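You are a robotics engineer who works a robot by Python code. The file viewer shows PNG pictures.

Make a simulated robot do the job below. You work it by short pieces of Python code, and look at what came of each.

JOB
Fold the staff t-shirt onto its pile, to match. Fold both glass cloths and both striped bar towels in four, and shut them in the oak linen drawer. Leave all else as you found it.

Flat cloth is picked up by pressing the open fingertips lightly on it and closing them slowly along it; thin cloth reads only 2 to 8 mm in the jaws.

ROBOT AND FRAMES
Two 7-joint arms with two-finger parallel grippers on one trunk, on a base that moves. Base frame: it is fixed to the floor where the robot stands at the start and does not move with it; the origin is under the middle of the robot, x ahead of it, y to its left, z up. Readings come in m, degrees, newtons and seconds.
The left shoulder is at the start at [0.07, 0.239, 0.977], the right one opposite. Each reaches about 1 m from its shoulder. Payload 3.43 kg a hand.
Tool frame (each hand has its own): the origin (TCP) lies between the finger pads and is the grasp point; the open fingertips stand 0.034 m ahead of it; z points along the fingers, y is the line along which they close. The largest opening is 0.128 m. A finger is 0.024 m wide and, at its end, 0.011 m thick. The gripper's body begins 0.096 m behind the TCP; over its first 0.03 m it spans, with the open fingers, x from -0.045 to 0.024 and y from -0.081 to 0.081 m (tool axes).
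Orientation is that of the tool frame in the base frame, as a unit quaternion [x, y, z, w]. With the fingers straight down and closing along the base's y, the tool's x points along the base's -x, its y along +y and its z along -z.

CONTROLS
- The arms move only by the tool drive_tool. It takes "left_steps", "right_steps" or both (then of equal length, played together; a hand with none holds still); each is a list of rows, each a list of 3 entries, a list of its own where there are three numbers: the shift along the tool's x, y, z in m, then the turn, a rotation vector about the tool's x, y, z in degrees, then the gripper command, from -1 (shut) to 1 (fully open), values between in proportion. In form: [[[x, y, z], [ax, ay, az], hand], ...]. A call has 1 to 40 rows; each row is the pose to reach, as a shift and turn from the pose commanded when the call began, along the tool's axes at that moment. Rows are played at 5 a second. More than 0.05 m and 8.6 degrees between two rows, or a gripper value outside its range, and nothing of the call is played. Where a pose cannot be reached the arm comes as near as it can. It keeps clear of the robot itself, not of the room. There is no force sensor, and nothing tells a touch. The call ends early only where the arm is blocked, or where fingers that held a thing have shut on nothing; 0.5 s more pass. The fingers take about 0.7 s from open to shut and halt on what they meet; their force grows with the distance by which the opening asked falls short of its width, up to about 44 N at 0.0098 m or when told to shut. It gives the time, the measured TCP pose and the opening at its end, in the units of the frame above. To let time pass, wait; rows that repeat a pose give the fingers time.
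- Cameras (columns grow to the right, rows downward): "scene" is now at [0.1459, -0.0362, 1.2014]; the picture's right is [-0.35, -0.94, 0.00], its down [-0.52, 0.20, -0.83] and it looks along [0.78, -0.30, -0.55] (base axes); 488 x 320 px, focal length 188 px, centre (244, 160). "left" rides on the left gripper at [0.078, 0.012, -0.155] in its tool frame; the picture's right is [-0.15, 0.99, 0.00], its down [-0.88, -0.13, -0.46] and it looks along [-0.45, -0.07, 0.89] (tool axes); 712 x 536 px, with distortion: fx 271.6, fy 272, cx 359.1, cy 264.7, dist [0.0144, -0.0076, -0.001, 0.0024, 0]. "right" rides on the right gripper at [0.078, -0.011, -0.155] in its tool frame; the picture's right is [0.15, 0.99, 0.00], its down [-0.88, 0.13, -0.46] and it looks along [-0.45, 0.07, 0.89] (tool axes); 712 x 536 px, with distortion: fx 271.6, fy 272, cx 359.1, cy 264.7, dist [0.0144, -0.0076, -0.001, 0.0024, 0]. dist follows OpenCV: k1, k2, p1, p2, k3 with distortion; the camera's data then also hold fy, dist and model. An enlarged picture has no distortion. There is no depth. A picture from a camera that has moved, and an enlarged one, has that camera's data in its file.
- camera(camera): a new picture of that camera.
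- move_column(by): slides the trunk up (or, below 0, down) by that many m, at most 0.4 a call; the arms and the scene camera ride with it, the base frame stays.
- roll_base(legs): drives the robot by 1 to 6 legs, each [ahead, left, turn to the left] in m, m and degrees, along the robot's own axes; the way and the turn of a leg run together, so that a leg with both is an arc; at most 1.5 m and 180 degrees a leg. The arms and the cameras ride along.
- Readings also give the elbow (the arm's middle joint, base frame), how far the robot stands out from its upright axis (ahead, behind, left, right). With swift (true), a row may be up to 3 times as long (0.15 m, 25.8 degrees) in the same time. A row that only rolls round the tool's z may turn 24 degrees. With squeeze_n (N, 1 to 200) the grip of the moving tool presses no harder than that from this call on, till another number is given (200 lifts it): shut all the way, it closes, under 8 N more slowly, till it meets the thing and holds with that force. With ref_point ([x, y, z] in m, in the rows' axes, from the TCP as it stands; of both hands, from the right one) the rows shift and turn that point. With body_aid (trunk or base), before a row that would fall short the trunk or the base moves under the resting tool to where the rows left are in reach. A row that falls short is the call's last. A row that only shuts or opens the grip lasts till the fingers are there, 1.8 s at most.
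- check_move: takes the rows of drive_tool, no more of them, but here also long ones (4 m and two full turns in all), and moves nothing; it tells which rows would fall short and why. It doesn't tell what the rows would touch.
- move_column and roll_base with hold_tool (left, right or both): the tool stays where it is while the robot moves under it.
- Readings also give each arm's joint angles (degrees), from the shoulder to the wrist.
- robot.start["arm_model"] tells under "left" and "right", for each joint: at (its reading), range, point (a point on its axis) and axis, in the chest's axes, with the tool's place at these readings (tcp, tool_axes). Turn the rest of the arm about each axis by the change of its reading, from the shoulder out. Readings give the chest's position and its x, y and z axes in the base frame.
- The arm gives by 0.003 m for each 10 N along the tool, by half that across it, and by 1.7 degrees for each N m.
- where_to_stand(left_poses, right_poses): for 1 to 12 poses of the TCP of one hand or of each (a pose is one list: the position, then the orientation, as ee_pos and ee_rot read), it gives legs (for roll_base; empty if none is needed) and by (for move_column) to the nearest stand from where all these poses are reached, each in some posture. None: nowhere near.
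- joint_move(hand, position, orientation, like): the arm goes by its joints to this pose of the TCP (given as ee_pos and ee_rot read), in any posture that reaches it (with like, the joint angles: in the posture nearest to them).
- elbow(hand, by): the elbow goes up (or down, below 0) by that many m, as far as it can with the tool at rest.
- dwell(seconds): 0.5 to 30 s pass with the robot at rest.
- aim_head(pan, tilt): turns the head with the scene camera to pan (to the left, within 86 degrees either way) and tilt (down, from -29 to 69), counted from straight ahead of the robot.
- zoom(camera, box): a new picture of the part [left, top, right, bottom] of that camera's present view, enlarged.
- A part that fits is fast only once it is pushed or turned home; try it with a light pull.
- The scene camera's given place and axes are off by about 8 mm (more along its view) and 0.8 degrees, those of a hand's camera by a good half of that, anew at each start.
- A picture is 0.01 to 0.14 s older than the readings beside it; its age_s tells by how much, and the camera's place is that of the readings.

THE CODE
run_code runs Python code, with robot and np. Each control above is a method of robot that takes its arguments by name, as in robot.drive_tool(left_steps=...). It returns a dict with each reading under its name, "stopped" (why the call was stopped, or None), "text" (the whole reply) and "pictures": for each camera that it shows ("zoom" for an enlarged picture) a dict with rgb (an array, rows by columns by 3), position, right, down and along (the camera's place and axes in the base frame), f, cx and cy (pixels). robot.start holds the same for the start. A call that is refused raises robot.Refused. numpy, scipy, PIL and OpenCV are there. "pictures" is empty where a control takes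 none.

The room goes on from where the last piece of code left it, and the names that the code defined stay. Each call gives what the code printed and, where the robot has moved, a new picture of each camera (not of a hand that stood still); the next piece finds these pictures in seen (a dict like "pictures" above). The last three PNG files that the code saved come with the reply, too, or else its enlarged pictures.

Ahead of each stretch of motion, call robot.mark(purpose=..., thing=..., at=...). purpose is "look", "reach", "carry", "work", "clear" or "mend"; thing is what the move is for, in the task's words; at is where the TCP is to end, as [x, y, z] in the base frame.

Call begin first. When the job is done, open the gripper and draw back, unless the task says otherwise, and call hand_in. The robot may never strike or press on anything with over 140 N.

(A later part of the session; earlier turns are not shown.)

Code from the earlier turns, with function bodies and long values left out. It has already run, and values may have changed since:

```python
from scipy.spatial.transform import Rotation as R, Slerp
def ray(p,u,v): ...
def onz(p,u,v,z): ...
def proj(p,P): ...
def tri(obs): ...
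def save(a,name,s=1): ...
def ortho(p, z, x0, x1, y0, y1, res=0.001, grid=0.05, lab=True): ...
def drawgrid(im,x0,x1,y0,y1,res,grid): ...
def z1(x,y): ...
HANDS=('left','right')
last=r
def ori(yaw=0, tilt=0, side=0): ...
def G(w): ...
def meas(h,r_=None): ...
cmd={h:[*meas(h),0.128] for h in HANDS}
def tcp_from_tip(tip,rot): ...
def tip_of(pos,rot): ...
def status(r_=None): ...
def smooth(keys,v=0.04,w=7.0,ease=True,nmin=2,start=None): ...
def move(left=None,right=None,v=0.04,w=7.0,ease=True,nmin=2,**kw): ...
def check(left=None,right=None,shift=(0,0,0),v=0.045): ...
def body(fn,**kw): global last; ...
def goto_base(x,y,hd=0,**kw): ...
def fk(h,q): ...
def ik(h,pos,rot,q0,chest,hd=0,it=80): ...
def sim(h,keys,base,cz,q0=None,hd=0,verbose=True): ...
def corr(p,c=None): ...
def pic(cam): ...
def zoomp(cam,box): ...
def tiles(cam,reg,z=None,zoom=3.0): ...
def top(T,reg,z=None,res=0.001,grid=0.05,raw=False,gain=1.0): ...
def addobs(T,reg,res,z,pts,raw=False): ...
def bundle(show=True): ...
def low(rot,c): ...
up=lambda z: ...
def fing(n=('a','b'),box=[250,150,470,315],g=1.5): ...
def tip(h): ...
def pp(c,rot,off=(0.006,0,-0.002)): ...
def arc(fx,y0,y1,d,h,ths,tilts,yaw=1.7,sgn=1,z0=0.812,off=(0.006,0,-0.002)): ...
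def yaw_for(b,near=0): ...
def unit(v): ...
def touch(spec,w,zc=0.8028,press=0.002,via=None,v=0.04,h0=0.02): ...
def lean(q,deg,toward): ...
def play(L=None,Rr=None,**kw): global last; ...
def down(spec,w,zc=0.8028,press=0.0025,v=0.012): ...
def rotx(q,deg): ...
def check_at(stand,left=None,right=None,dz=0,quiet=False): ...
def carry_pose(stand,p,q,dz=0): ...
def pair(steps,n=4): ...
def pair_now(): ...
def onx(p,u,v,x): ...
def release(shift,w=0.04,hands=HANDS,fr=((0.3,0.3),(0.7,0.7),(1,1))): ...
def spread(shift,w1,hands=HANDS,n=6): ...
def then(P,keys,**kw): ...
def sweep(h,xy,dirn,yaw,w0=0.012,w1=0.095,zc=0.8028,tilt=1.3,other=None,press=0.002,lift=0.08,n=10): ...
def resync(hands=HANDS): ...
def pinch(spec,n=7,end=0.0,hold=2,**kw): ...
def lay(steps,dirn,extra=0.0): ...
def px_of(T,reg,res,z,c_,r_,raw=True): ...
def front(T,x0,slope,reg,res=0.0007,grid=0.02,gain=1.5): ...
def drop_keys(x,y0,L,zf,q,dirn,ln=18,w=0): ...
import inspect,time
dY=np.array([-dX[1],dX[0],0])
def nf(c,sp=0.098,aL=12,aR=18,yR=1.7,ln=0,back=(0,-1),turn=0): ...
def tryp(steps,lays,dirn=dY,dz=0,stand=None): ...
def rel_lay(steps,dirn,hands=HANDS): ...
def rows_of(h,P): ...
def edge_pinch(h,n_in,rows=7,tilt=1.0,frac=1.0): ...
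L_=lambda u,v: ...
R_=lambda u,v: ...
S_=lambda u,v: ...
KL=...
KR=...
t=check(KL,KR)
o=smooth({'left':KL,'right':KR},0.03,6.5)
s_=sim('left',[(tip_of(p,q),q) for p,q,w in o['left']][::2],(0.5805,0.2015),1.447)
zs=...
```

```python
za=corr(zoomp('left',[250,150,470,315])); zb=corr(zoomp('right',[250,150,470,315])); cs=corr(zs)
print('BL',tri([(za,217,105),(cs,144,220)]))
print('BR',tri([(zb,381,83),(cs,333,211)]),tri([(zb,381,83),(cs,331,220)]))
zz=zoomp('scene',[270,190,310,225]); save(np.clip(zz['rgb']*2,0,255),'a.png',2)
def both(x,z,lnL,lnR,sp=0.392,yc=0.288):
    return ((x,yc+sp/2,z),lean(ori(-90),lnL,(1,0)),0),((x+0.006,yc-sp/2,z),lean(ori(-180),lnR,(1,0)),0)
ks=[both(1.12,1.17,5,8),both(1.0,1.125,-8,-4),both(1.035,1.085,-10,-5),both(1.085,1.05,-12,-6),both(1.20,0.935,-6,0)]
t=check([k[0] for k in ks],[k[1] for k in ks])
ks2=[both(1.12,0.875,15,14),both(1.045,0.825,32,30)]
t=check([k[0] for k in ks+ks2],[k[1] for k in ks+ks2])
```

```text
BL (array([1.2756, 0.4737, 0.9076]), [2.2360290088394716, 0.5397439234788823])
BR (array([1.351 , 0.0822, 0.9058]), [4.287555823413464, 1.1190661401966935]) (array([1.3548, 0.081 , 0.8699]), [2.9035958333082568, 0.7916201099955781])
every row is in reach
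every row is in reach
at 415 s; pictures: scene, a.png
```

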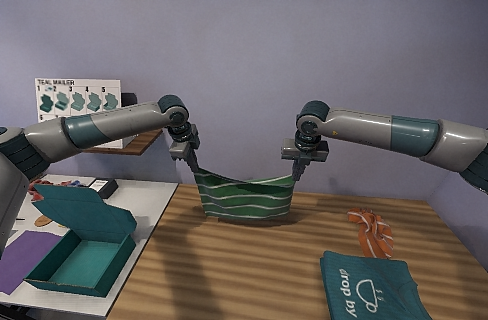

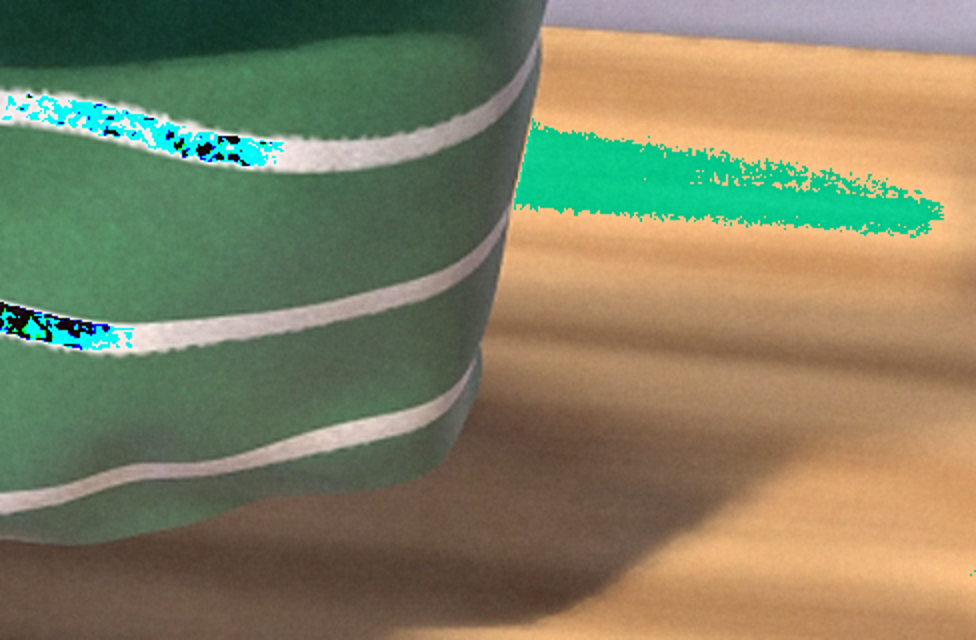

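```python
ks=[both(1.13,1.175,4,-8,sp=0.388),both(0.99,1.14,-10,-30)]
t=check([k[0] for k in ks],[k[1] for k in ks])
if 'every row' in t:
    robot.mark(purpose='work',thing='green bar towel',at=[1.0,0.48,1.17])
    move(left=[k[0] for k in ks],right=[k[1] for k in ks],v=0.03,w=6)
    body(robot.aim_head,pan=10,tilt=52)
    status(); print(pair_now()); time.sleep(2)
    zs=zoomp('scene',[110,110,370,290]); save(np.clip(zs['rgb']*1.7,0,255),'c.png',2); fing(box=[200,100,520,330])
```

```text
every row is in reach
left tip [0.9913 0.4828 1.1412] meas-cmd mm [ 1.5 -1.5  1. ] rot err 0.6 w 0.002 J [86.1, 59.4, -92.1, 130.7, 94.5, -90.7, -18.4] elb [0.899, 0.789, 1.429]
right tip [0.9917 0.0937 1.1368] meas-cmd mm [-5.1  1.3 -2.3] rot err 0.5 w 0.0024 J [82.5, 30.6, -91.6, 110.8, -69.2, 92.4, 80.2] elb [1.03, -0.232, 1.395]
t 419.8 base [0.5805, 0.2015, -0.0] chest [0.586, 0.2008, 1.4463] stopped None
(array([0.9915, 0.2882, 1.139 ]), np.float64(90.06697793506412), np.float64(0.38916885366964266))
at 421 s; pictures: scene, right, left, c.png, a.png, b.png
```

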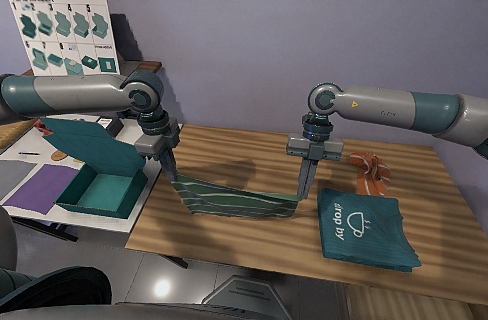

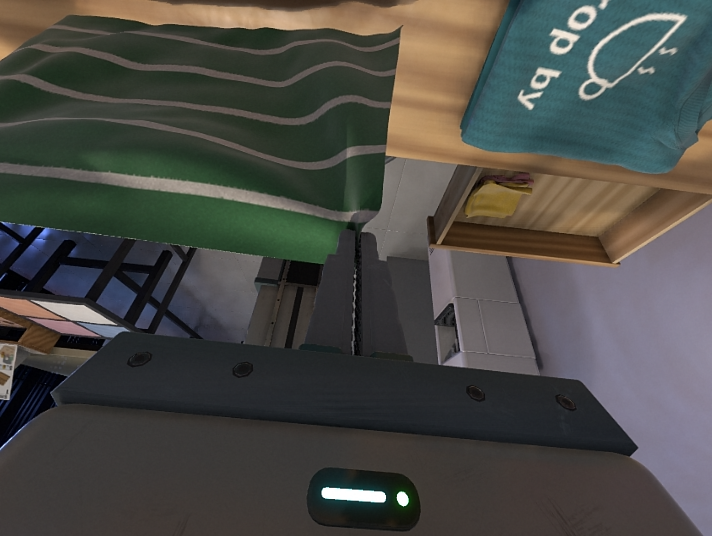

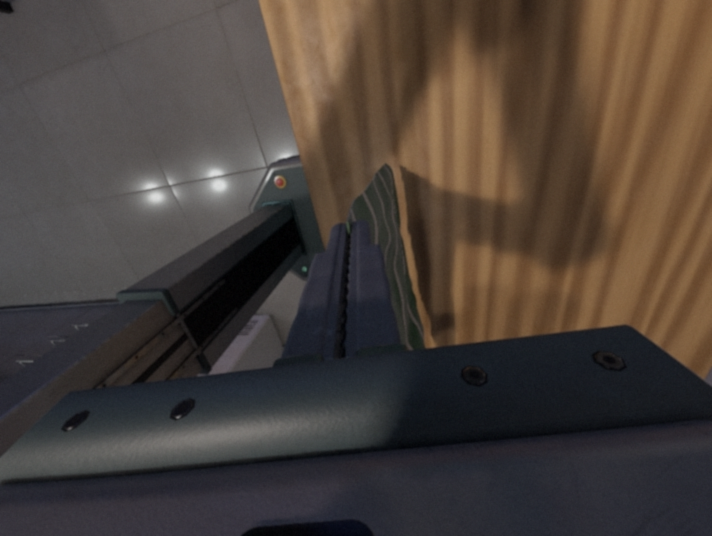

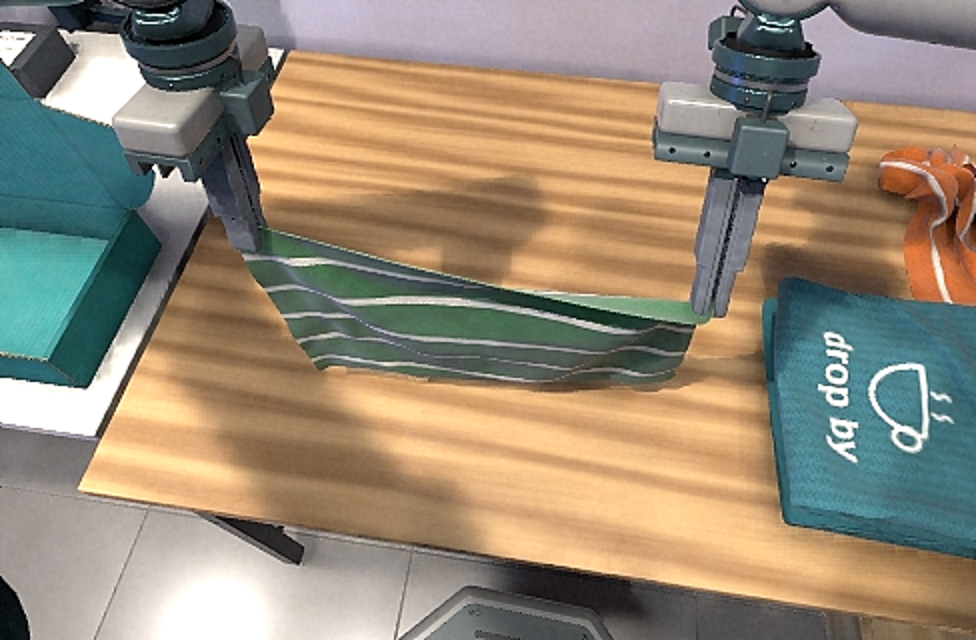

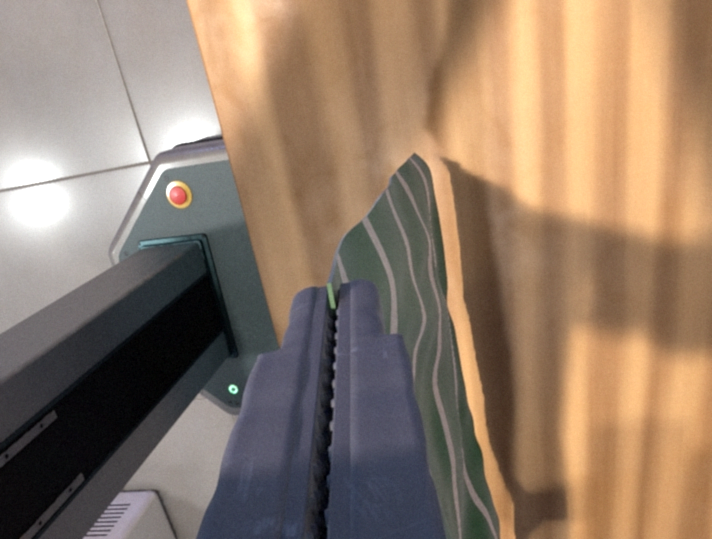

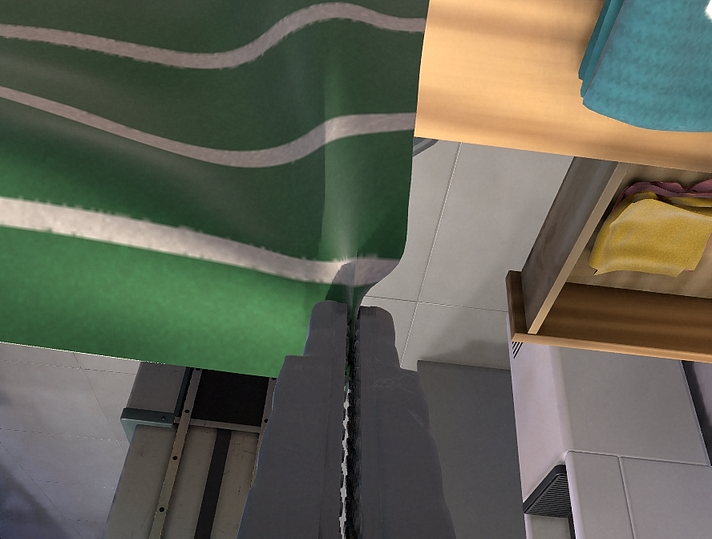

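```python
ks=[both(0.98,1.108,-11,-30),both(1.015,1.077,-12,-28),both(1.07,1.04,-12,-22),both(1.185,0.94,-4,-5)]
t=check([k[0] for k in ks],[k[1] for k in ks])
if 'every row' in t:
    robot.mark(purpose='work',thing='green bar towel',at=[1.187,0.484,0.974])
    move(left=[k[0] for k in ks],right=[k[1] for k in ks],v=0.022,w=6)
    status(); print(pair_now())
    regG=(0.92,1.28,0.0,0.58)
    T=tiles('scene',regG,z=0.802,zoom=4); save(top(T,regG,z=0.802,res=0.0006,grid=0.02,gain=1.5),'a.png')
```

```text
every row is in reach
left tip [1.1848 0.4841 0.9393] meas-cmd mm [ 0.  -0.1 -0.7] rot err 0.6 w 0.002 J [71.2, 42.2, -97.1, 88.3, 78.9, -73.2, -41.1] elb [0.973, 0.701, 1.333]
right tip [1.1873 0.093  0.9396] meas-cmd mm [-4.   1.1 -0.4] rot err 0.6 w 0.0024 J [72.0, 23.1, -98.3, 83.8, -101.5, 75.3, 62.9] elb [1.034, -0.18, 1.317]
t 424.3 base [0.5805, 0.2015, -0.0] chest [0.5869, 0.2007, 1.4464] stopped None
(array([1.1861, 0.2886, 0.9395]), np.float64(90.37975477057435), np.float64(0.3911097485453379))
at 425 s; pictures: scene, right, left, a.png
```

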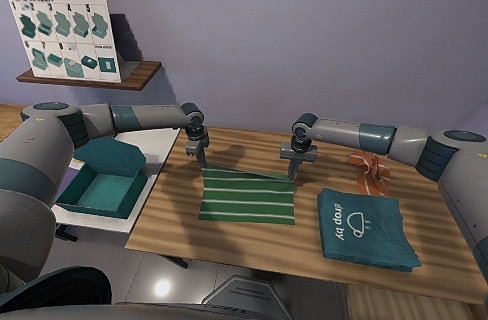

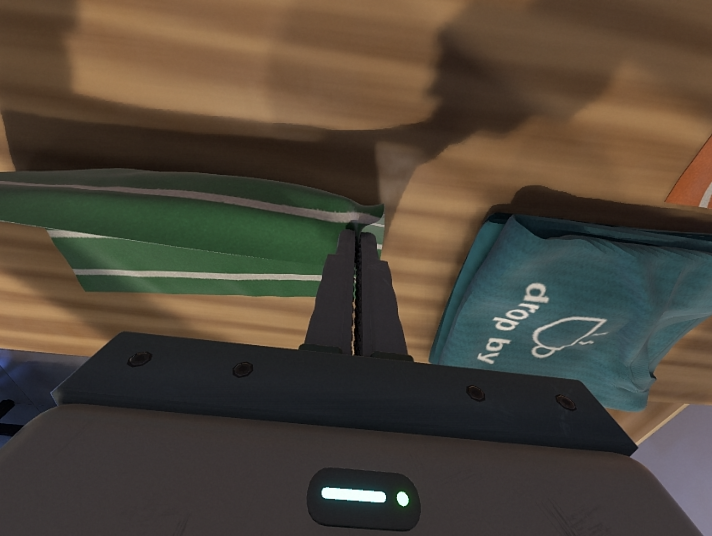

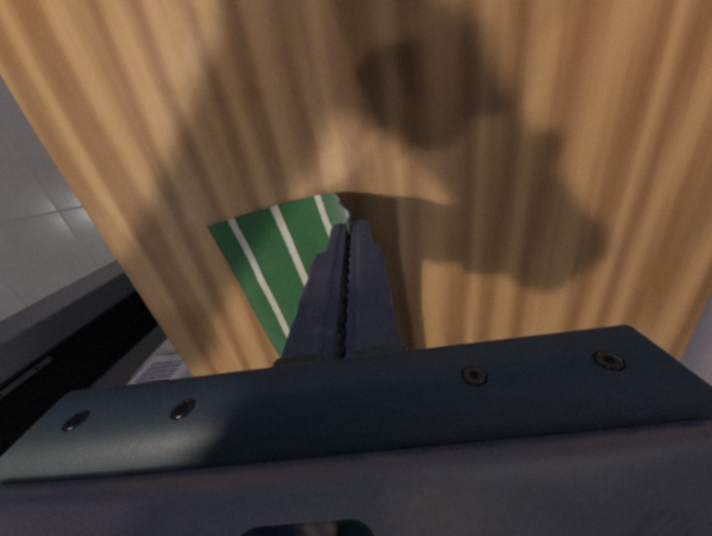

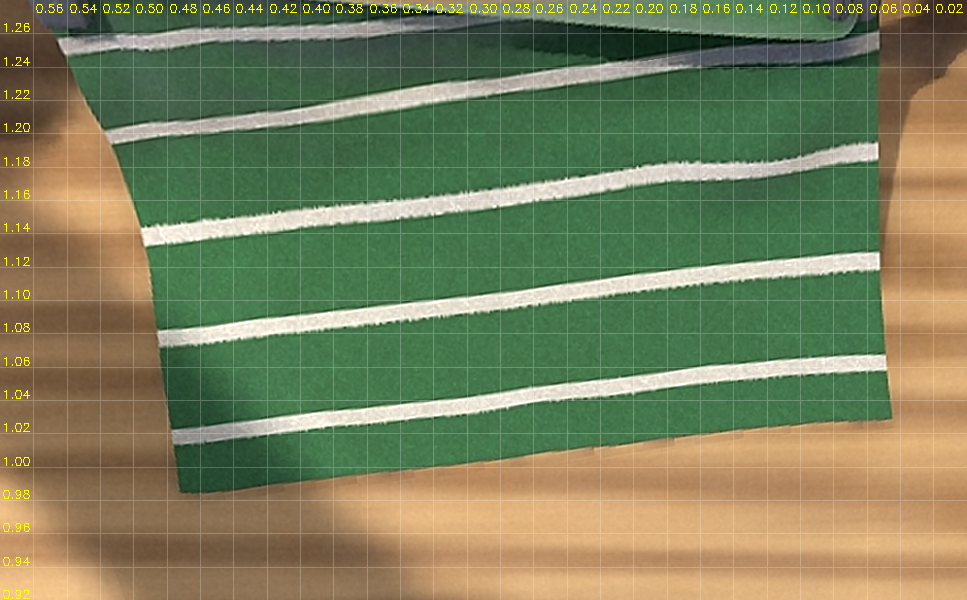

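```python
BL=np.array([0.985,0.472,0]); BR=np.array([1.029,0.046,0]); v_=unit(BL-BR); u_=np.array([v_[1],-v_[0],0]); a_=np.degrees(np.arctan2(u_[1],u_[0])); print(u_,a_)
fL=BL+0.027*u_-0.012*v_; fR=BR+0.021*u_+0.032*v_
eR=meas('right')[0]-cmd['right'][0]; fR=fR-eR*[1,1,0]
KL=[(fL+0.115*u_+up(0.905),lean(ori(-90+a_*0.6),10,u_),0),(fL+0.05*u_+up(0.858),lean(ori(-90+a_),24,u_),0),(fL+up(0.823),lean(ori(-90+a_),34,u_),0)]
KR=[(fR+0.105*u_+up(0.905),lean(ori(-180+a_*0.6),0,u_),0),(fR+0.045*u_+up(0.858),lean(ori(-180+a_),2,u_),0),(fR+up(0.823),lean(ori(-180+a_),2,u_),0)]
t=check(KL,KR)
if 'every row' in t:
    robot.mark(purpose='work',thing='green bar towel',at=[float(fL[0])-0.019,float(fL[1]),0.851])
    move(left=KL,right=KR,v=0.02,w=6)
    status(); print(pair_now())
    T=tiles('scene',regG,z=0.803,zoom=4); save(top(T,regG,z=0.803,res=0.0006,grid=0.02,gain=1.5),'c.png'); fing(box=[200,100,520,330])
```

```text
[0.9947 0.1027 0.    ] 5.896963510210814
every row is in reach
left tip [1.0121 0.4652 0.8234] meas-cmd mm [-0.8  2.2  0.5] rot err 0.5 w 0.002 J [38.5, 49.9, -104.4, 119.4, -5.9, -73.5, 16.3] elb [0.834, 0.745, 1.208]
right tip [1.0484 0.0789 0.8214] meas-cmd mm [-2.3  0.  -1.6] rot err 0.2 w 0.0024 J [59.9, 28.8, -108.0, 102.0, -128.1, 66.4, 79.9] elb [0.981, -0.221, 1.243]
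t 428.4 base [0.5805, 0.2015, -0.0] chest [0.585, 0.2006, 1.4472] stopped None
(array([1.0303, 0.272 , 0.8224]), np.float64(95.3607361985928), np.float64(0.388029305949498))
at 428 s; pictures: scene, right, left, c.png, a.png, b.png
```

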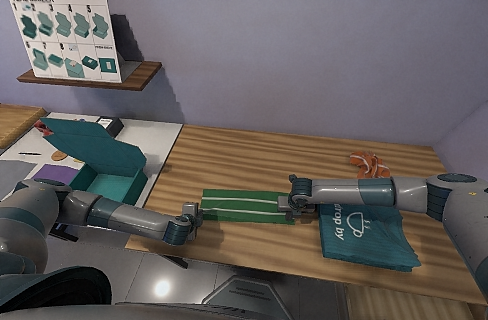

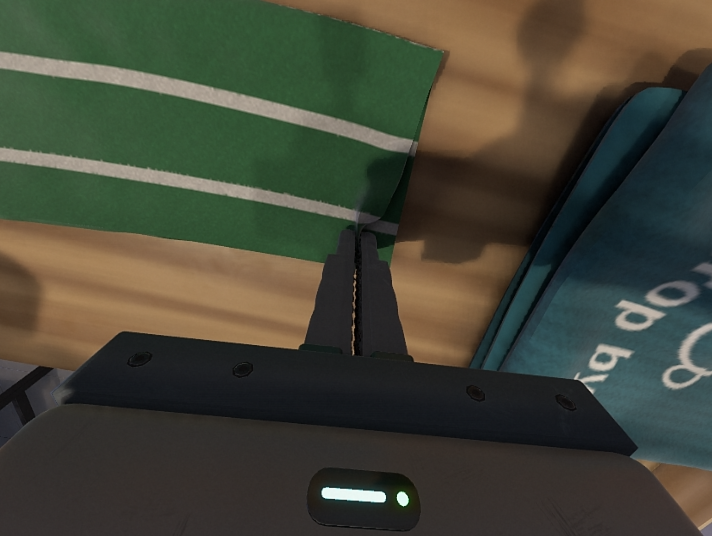

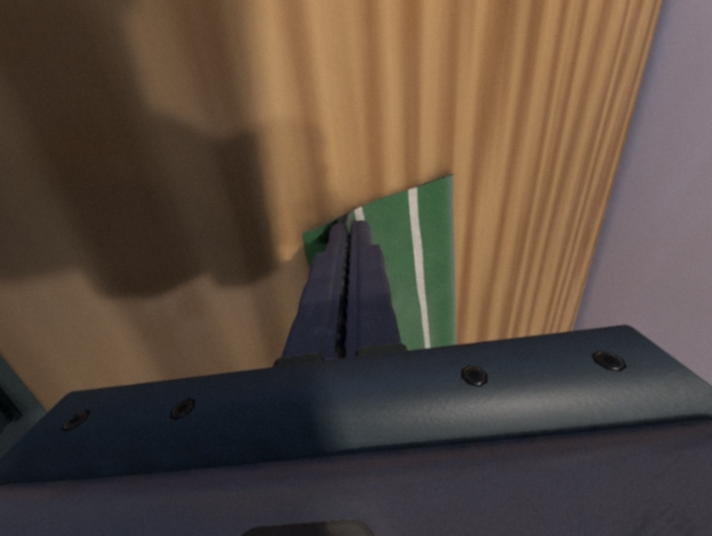

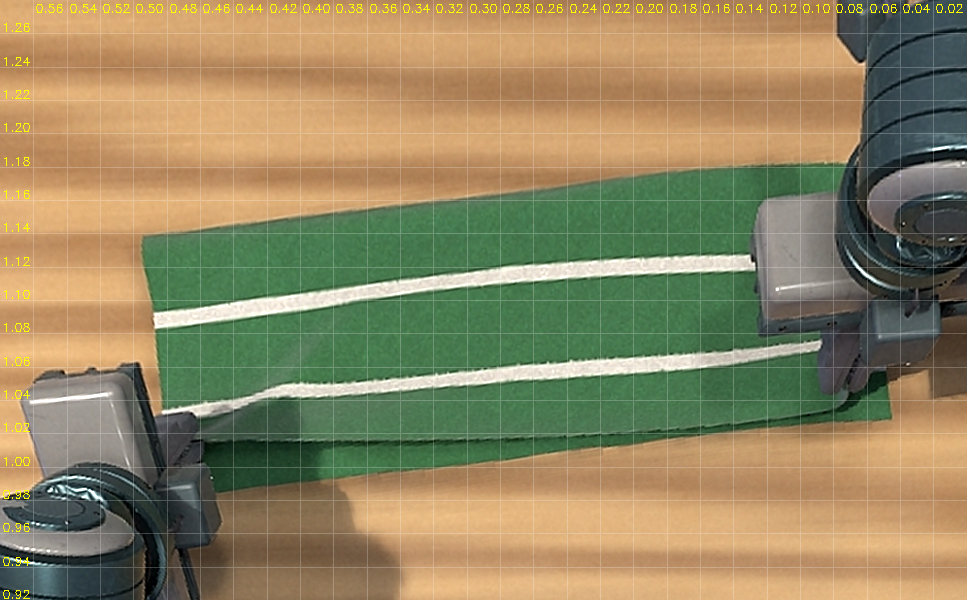

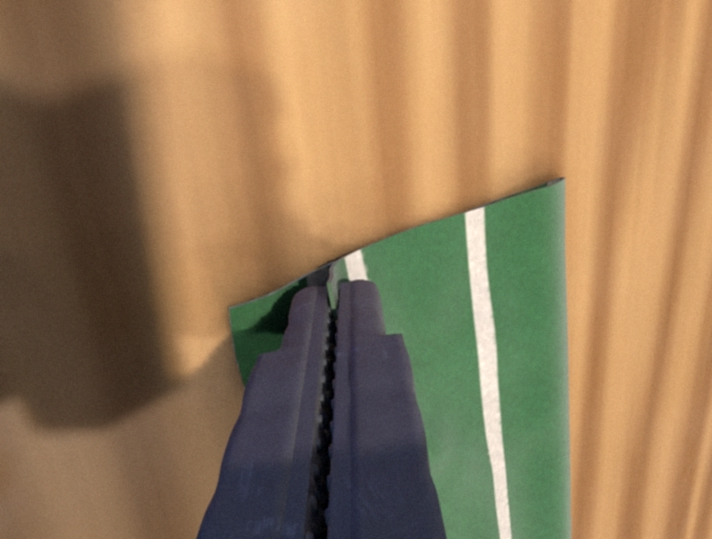

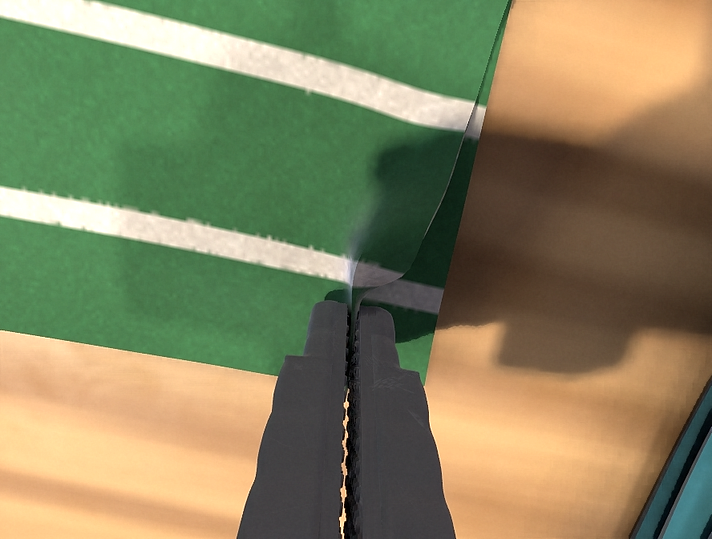

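```python
cG=(BL+BR)/2+0.0775*u_+up(0.803); print(cG)
for yR,aR,aL in [(1.7,10,8),(-178.3,18,6)]:
    a,b=nf(cG,sp=0.11,aL=aL,aR=aR,yR=yR,turn=a_-1.7)
    KLp=[((1.08,0.42,0.92),ori(-130)),(a[0]+up(0.05),a[1]),a]; KRp=[((1.0,0.1,0.92),ori(-90 if yR>0 else -175)),(b[0]+up(0.05),b[1]),b]
    print(yR,'pinch',check_at(last['robot x, y, heading'],KLp,KRp,quiet=True)[:200])
    qL0=sim('left',KLp,(0.5805,0.2015),1.447,verbose=False)[-1][0]; qR0=sim('right',KRp,(0.5805,0.2015),1.447,verbose=False)[-1][0]; print(np.round(qL0),np.round(qR0))
    for st,cz in [((0.5,0.1,-70),1.25),((0.45,0.05,-60),1.25),((0.40,0.0,-50),1.22),((0.36,-0.05,-40),1.22)]:
        ks=[nf(c,sp=0.11,aL=aL,aR=aR,yR=yR,ln=ln) for c,ln in [((0.75,-0.45,0.95),0),((0.70,-0.61,0.88),6),((0.70,-0.52,0.78),18),((0.70,-0.42,0.684),28)]]
        l=sim('left',[k[0] for k in ks],st[:2],cz,q0=qL0,hd=st[2],verbose=False); r=sim('right',[k[1] for k in ks],st[:2],cz,q0=qR0,hd=st[2],verbose=False)
        print('  ',st,'L err',[round(x[1],3) for x in l],'R err',[round(x[1],3) for x in r],np.round(l[1][0]),np.round(r[1][0]),np.round(r[-1][0]),np.round(r[1][2][3],2))
```

```text
[1.0841 0.267  0.803 ]
1.7 pinch every row is in reach
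[  64.   15. -110.   70.   81.  -61. -113.] [  66.    1. -125.   92. -130.   61.  -73.]
   (0.5, 0.1, -70) L err [np.float64(0.0), np.float64(0.0), np.float64(0.0), np.float64(0.0)] R err [np.float64(0.008), np.float64(0.125), np.float64(0.0), np.float64(0.0)] [ 84.   8. -98.  57.  94. -71. -60.] [  91.   25. -110.   83.  -90.   60. -170.] [  65.   19. -116.  108. -155.   76. -143.] [ 0.3  -0.48  1.25]
   (0.45, 0.05, -60) L err [np.float64(0.0), np.float64(0.0), np.float64(0.0), np.float64(0.0)] R err [np.float64(0.0), np.float64(0.037), np.float64(0.0), np.float64(0.0)] [ 84.   3. -98.  58.  94. -71. -65.] [ 101.   31. -124.   96.  -90.   51. -170.] [  69.   16. -124.  112. -153.   81. -126.] [ 0.3  -0.56  1.31]
   (0.4, 0.0, -50) L err [np.float64(0.0), np.float64(0.0), np.float64(0.0), np.float64(0.0)] R err [np.float64(0.0), np.float64(0.0), np.float64(0.0), np.float64(0.0)] [ 86.  -1. -97.  58.  96. -74. -70.] [ 105.   39. -124.  108.  -95.   55. -163.] [  71.   15. -124.  118. -147.   89. -114.] [ 0.3  -0.63  1.29]
   (0.36, -0.05, -40) L err [np.float64(0.0), np.float64(0.0), np.float64(0.0), np.float64(0.0)] R err [np.float64(0.0), np.float64(0.0), np.float64(0.0), np.float64(0.0)] [ 86.  -7. -97.  56.  97. -75. -76.] [ 106.   46. -126.  117. -102.   58. -148.] [  72.   13. -126.  119. -143.   92. -102.] [ 0.32 -0.7   1.29]
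-178.3 pinch every row is in reach
[  64.   15. -110.   73.   78.  -60. -110.] [  55.    6. -114.   95. -148.   74.  104.]
   (0.5, 0.1, -70) L err [np.float64(0.0), np.float64(0.0), np.float64(0.0), np.float64(0.0)] R err [np.float64(0.0), np.float64(0.0), np.float64(0.0), np.float64(0.006)] [ 84.   7. -98.  57.  92. -72. -59.] [  89.   30. -106.   86.  -90.   54.  -17.] [  67.   22. -121.  110. -162.   67.   42.] [ 0.26 -0.47  1.23]
   (0.45, 0.05, -60) L err [np.float64(0.0), np.float64(0.0), np.float64(0.0), np.float64(0.0)] R err [np.float64(0.0), np.float64(0.0), np.float64(0.0), np.float64(0.004)] [ 84.   3. -98.  58.  92. -72. -63.] [  90.   40. -108.  100. -100.   54.    1.] [  71.   18. -131.  115. -162.   75.   61.] [ 0.24 -0.56  1.24]
   (0.4, 0.0, -50) L err [np.float64(0.0), np.float64(0.0), np.float64(0.0), np.float64(0.0)] R err [np.float64(0.0), np.float64(0.0), np.float64(0.0), np.float64(0.0)] [ 87.  -2. -97.  59.  94. -74. -68.] [  92.   48. -107.  112. -105.   59.   16.] [  64.   23. -119.  122. -161.   90.   60.] [ 0.24 -0.64  1.22]
   (0.36, -0.05, -40) L err [np.float64(0.0), np.float64(0.0), np.float64(0.0), np.float64(0.0)] R err [np.float64(0.0), np.float64(0.0), np.float64(0.0), np.float64(0.0)] [ 86.  -7. -97.  57.  95. -75. -75.] [  91.   55. -107.  122. -112.   63.   30.] [  63.   21. -120.  123. -159.   97.   71.] [ 0.26 -0.71  1.22]
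at 428 s; pictures: scene
```

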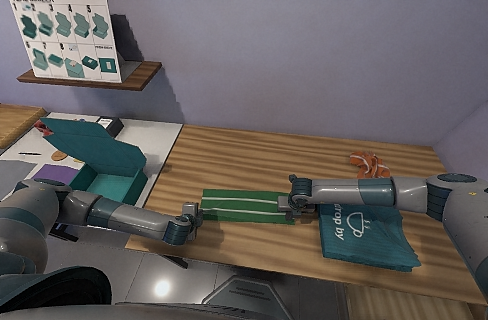

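```python
aG,bG=nf(cG,sp=0.108,aL=7,aR=12,yR=-178.3,turn=a_-1.7)
tl,ql=tip('left'),cmd['left'][1]; tr,qr_=tip('right'),cmd['right'][1]
PL=[(tcp_from_tip(tl-u_*a+up(z),ql),ql,w) for a,z,w in [(0.003,0,0.008),(0.010,0,0.018),(0.020,0.001,0.022),(0.030,0.006,0.024)]]
PR=[(tcp_from_tip(tr-v_*a+up(z),qr_),qr_,w) for a,z,w in [(0.005,0.002,0.012),(0.012,0.004,0.028),(0.019,0.007,0.042),(0.022,0.014,0.05)]]
KL=[(tl-u_*0.035+up(0.06),lean(ori(-90),24,u_),0.035),((1.08,0.39,0.91),ori(-135),0.05),(aG[0]+up(0.075),aG[1],0.06)]
KR=[(tr-v_*0.02+up(0.06),qr_,0.055),((1.03,0.13,0.90),lean(ori(-174),8,u_),0.06),(bG[0]+up(0.075),bG[1],0.06)]
t=check(KL+[aG+(0.06,)],KR+[bG+(0.06,)])
if 'every row' in t:
    robot.mark(purpose='clear',thing='green bar towel',at=[0.98,0.46,0.91])
    P=then({'left':PL,'right':PR},{'left':KL[:1],'right':KR[:1]},v=0.03)
    play(P['left'],P['right'])
    T=tiles('scene',regG,z=0.803,zoom=4); save(top(T,regG,z=0.803,res=0.0006,grid=0.02,gain=1.5),'c.png'); fing(box=[200,100,520,330])
```

```text
every row is in reach
at 431 s; pictures: scene, right, left, c.png, a.png, b.png
```

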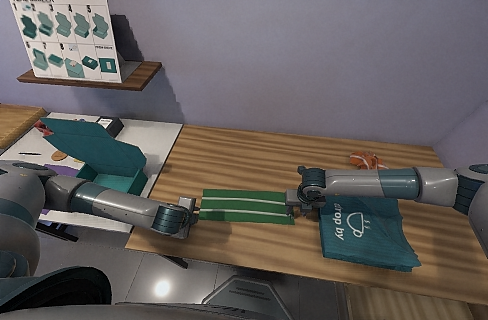

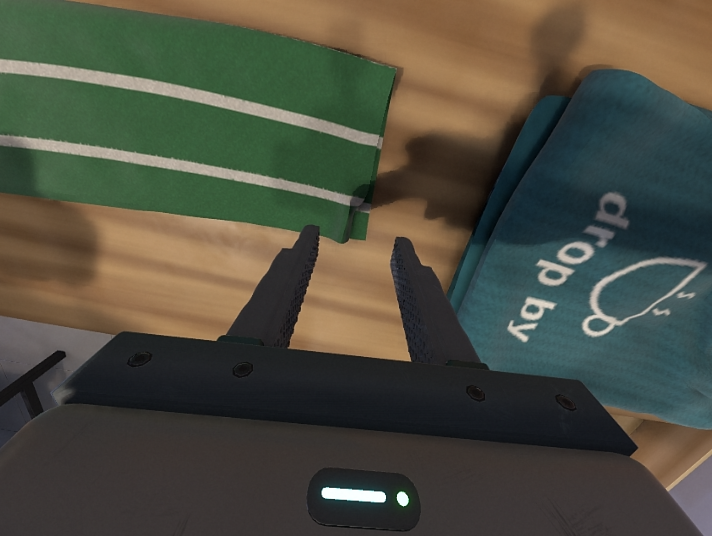

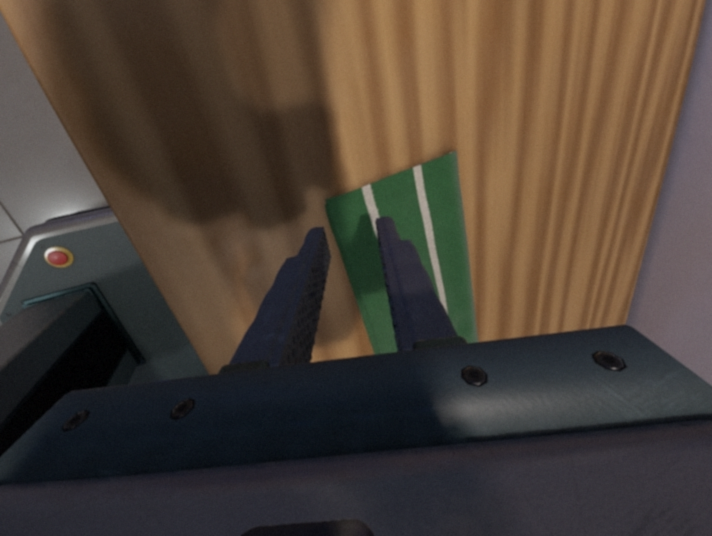

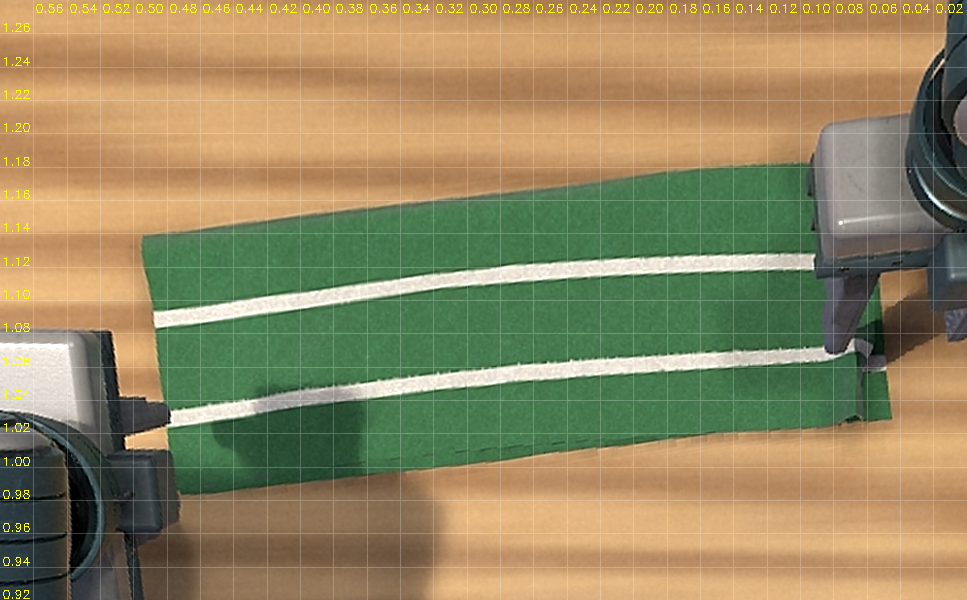

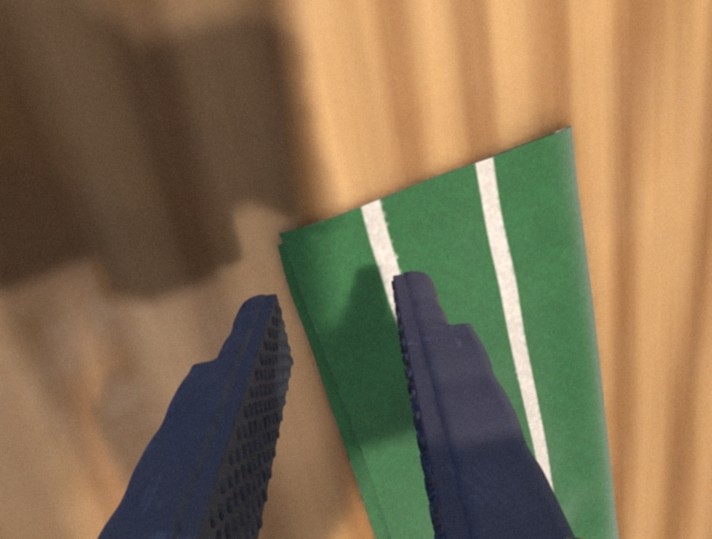

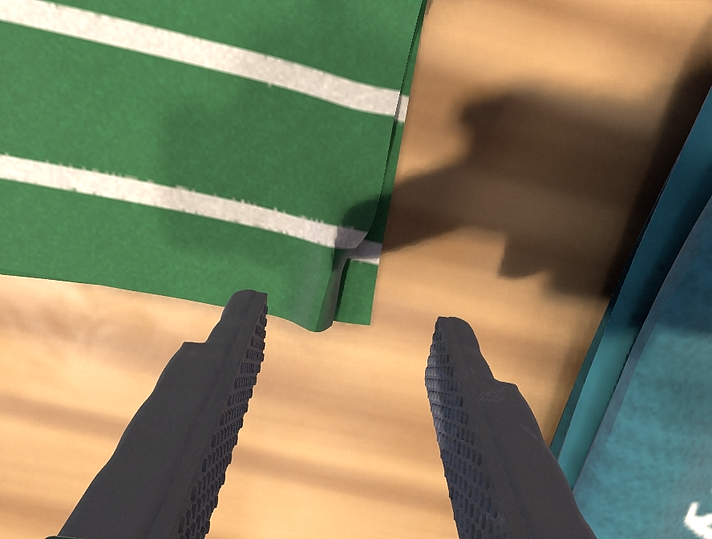

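```python
robot.mark(purpose='reach',thing='green bar towel',at=[float(x) for x in tcp_from_tip(*aG)])
KL2=[KL[1],(aG[0]+up(0.045),aG[1],0.06)]; KR2=[KR[1],(bG[0]+up(0.045),bG[1],0.06)]
if move(left=KL2,right=KR2,v=0.035,w=7):
    eL=meas('left')[0]-cmd['left'][0]; eR=meas('right')[0]-cmd['right'][0]; print(eL,eR)
    down({'left':(np.array([1.150,0.2742])-eL[:2],aG[1]),'right':(np.array([1.020,0.2605])-eR[:2],bG[1])},0.06,zc=0.8030,press=0.0028)
status(); fing()
```

```text
[-0.0003  0.0014 -0.0017] [-0.0031 -0.0001 -0.0027]
left give mm 2.2 tip [1.1387 0.2734 0.8037] w 0.0588
right give mm 2.8 tip [1.0304 0.2621 0.8052] w 0.0602
left tip [1.1387 0.2734 0.8037] meas-cmd mm [-1.   1.4  0.4] rot err 0.7 w 0.0588 J [65.1, 15.1, -110.8, 71.8, 80.2, -60.8, -111.2] elb [1.03, 0.519, 1.261]
right tip [1.0304 0.2621 0.8052] meas-cmd mm [-3.   0.6  0.1] rot err 0.4 w 0.0602 J [53.7, 6.5, -108.1, 92.9, -141.9, 74.7, 95.7] elb [0.989, -0.0599, 1.186]
t 435.4 base [0.5806, 0.2015, -0.0] chest [0.5855, 0.2001, 1.4482] stopped None
at 435 s; pictures: scene, right, left, a.png, b.png
```

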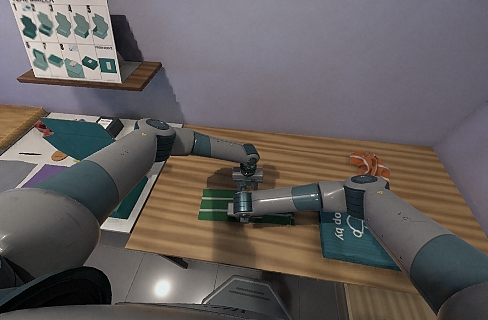

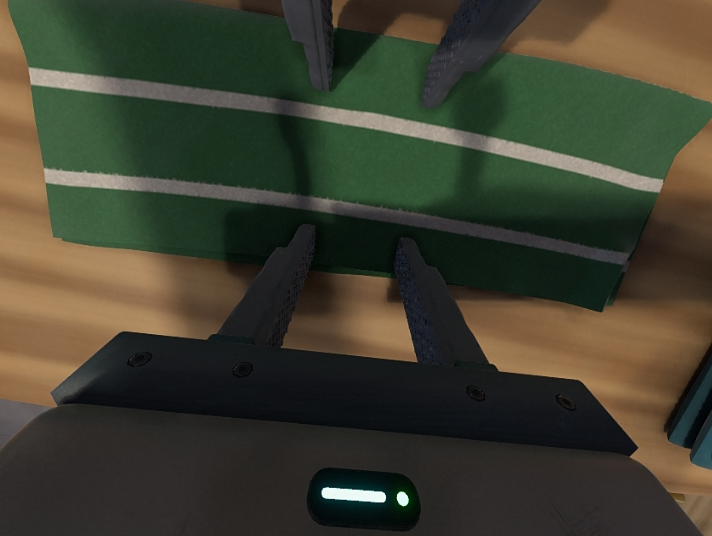

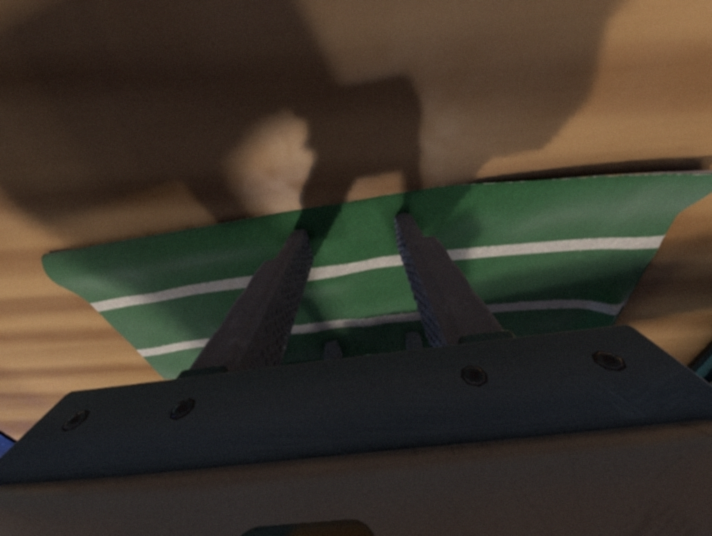

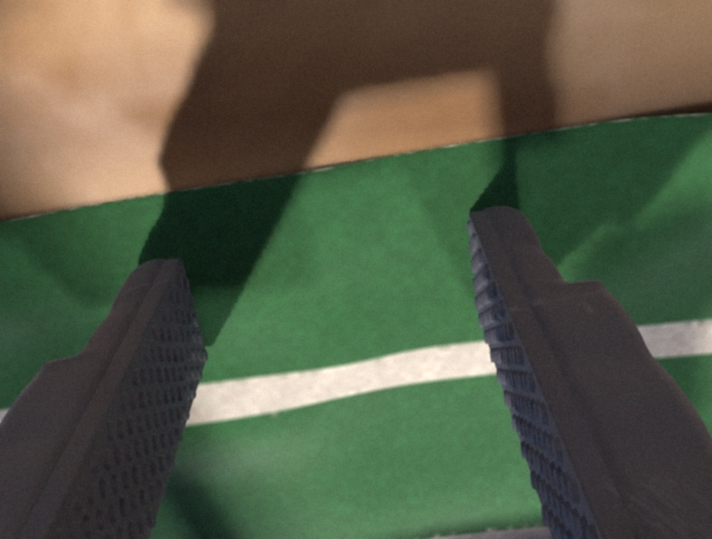

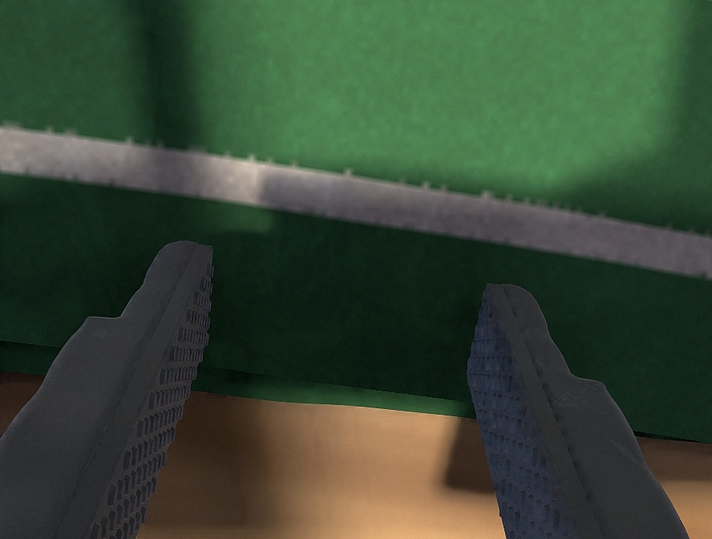

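```python
robot.mark(purpose='work',thing='green bar towel',at=[1.08,0.26,1.14])
sh=-u_*0.009
pinch({'left':sh,'right':sh},n=8,hold=1)
print(last['left_gripper_width'],last['right_gripper_width']); fing()
c0,ang,sp=pair_now(); print(c0,ang,sp)
Kc=pair([(c0+[0,0,0.08],0,0.001),(c0+[0.01,-0.02,0.20],0,0.002),(c0+[0.03,-0.06,0.305],0,0.002)])
t=check(Kc['left'],Kc['right'])
if 'every row' in t and min(last['left_gripper_width'],last['right_gripper_width'])>0.0025:
    move(v=0.028,**Kc); status()
    zs=zoomp('scene',[190,120,330,240]); save(np.clip(zs['rgb']*1.7,0,255),'c.png',2)
```

```text
0.0028 0.0099
[1.0766 0.2666 0.8045] 6.0630084168426 0.10870518229170988
every row is in reach
left tip [1.1607 0.2105 1.1063] meas-cmd mm [ 0.2 -1.5 -2.4] rot err 0.8 w 0.0028 J [89.8, 15.9, -100.6, 90.5, 97.0, -81.1, -100.5] elb [1.073, 0.523, 1.439]
right tip [1.0479 0.2012 1.1087] meas-cmd mm [-4.7 -0.2 -1.8] rot err 0.5 w 0.0099 J [77.1, 16.6, -89.3, 125.5, -114.2, 97.4, 101.1] elb [1.058, -0.133, 1.354]
t 440.8 base [0.5805, 0.2015, -0.0] chest [0.5869, 0.1995, 1.4463] stopped None
at 441 s; pictures: scene, right, left, a.png, b.png, c.png
```

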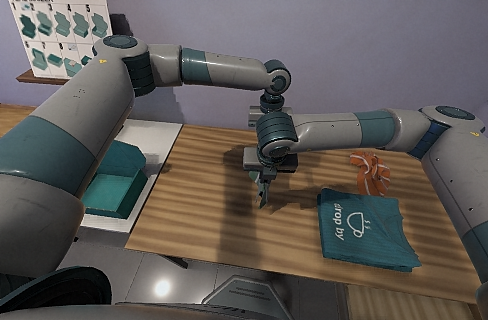

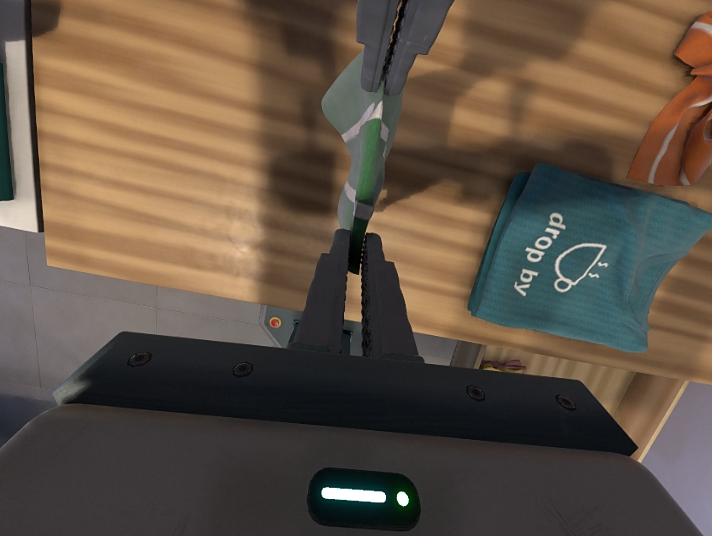

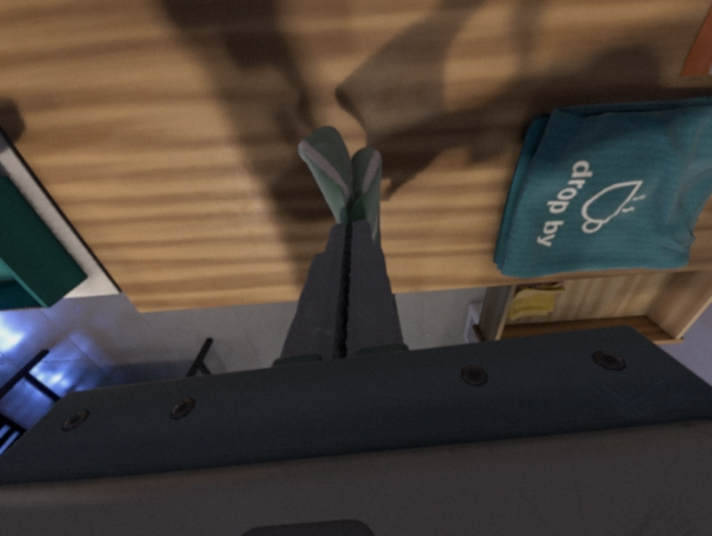

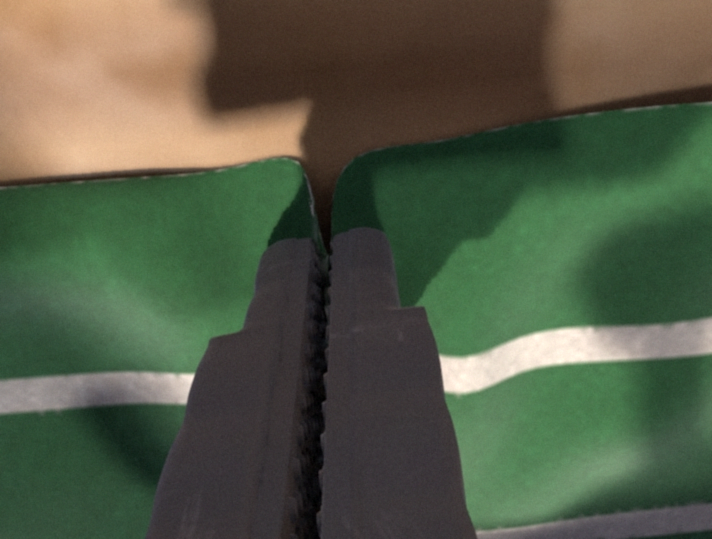

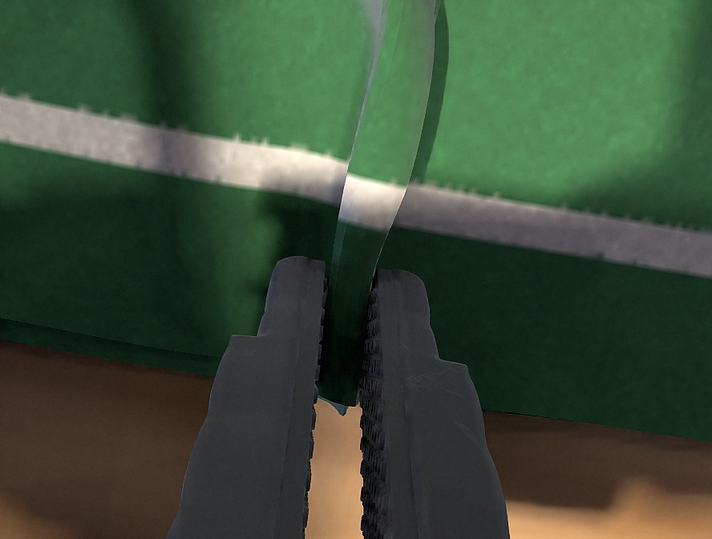

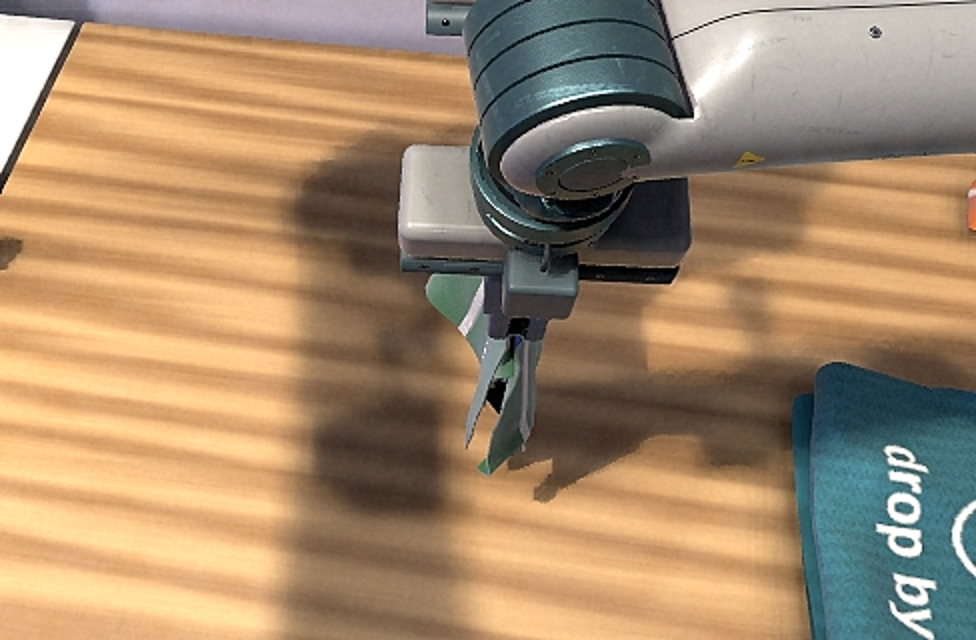

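```python
S2=(0.44,0.04,-58)
def pair_at(stand,dz=0):
    """commanded tips and rotations of both hands once the base stands at stand"""
    bx,by,bh=last['robot x, y, heading']; Rb=R.from_euler('z',stand[2]-bh,degrees=True)
    return {h:(Rb.apply(tip(h)-[bx,by,0])+[stand[0],stand[1],dz],Rb*cmd[h][1]) for h in HANDS}
PA=pair_at(S2); cA=(PA['left'][0]+PA['right'][0])/2; d=PA['left'][0]-PA['right'][0]; angA=np.degrees(np.arctan2(d[1],d[0])); print(cA,angA)
def keys_from(PA,steps,back=(0,-1)):
    cA=(PA['left'][0]+PA['right'][0])/2; out={h:[] for h in HANDS}
    for c,t,ln in steps:
        Rz=R.from_euler('z',t,degrees=True)
        for h in HANDS:
            q=Rz*PA[h][1]; out[h].append((np.array(c)+Rz.apply(PA[h][0]-cA),lean(q,ln,back) if ln else q,0))
    return out
tn=1.7-angA
K_=keys_from(PA,[((0.73,-0.48,1.11),tn/2,0),((0.703,-0.59,1.10),tn,0),((0.703,-0.615,1.07),tn,5),((0.702,-0.52,0.97),tn,17),((0.70,-0.42,0.884),tn,26)],back=-dY[:2])
print(check_at(S2,K_['left'],K_['right'],quiet=True)[:300])
for h in HANDS: _=sim(h,[k[:2] for k in K_[h]],S2[:2],1.447,hd=S2[2])
```

```text
[ 0.7232 -0.4035  1.1095] -52.57582064433262
every row is in reach
left [ 0.779 -0.503  1.109] err 0.000 [  89.   12. -100.   77.   98.  -79.  -83.] elb [ 0.96 -0.22  1.43]
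left [ 0.758 -0.588  1.099] err 0.000 [ 87.   1. -99.  56.  99. -78. -66.] elb [ 0.89 -0.27  1.42]
left [ 0.758 -0.613  1.069] err 0.000 [ 84.   0. -98.  54.  94. -72. -67.] elb [ 0.88 -0.27  1.4 ]
left [ 0.757 -0.518  0.969] err 0.000 [  77.   17. -106.   88.   69.  -54.  -42.] elb [ 0.98 -0.19  1.34]
left [ 0.755 -0.418  0.883] err 0.000 [  64.   28. -108.  104.   35.  -49.  -23.] elb [ 1.02 -0.1   1.26]
right [ 0.681 -0.457  1.111] err 0.000 [  76.   30.  -85.  118. -111.   86.   53.] elb [ 0.32 -0.57  1.36]
right [ 0.648 -0.592  1.101] err 0.000 [  76.   39.  -83.   99. -100.   78.   -1.] elb [ 0.26 -0.57  1.37]
right [ 0.648 -0.617  1.071] err 0.000 [  75.   39.  -85.   97. -107.   75.   -2.] elb [ 0.26 -0.57  1.36]
right [ 0.647 -0.522  0.971] err 0.000 [  66.   35.  -96.  112. -136.   75.   24.] elb [ 0.27 -0.55  1.3 ]
right [ 0.645 -0.422  0.885] err 0.000 [  58.   24. -109.  114. -159.   85.   43.] elb [ 0.33 -0.51  1.22]
at 442 s; pictures: scene
```

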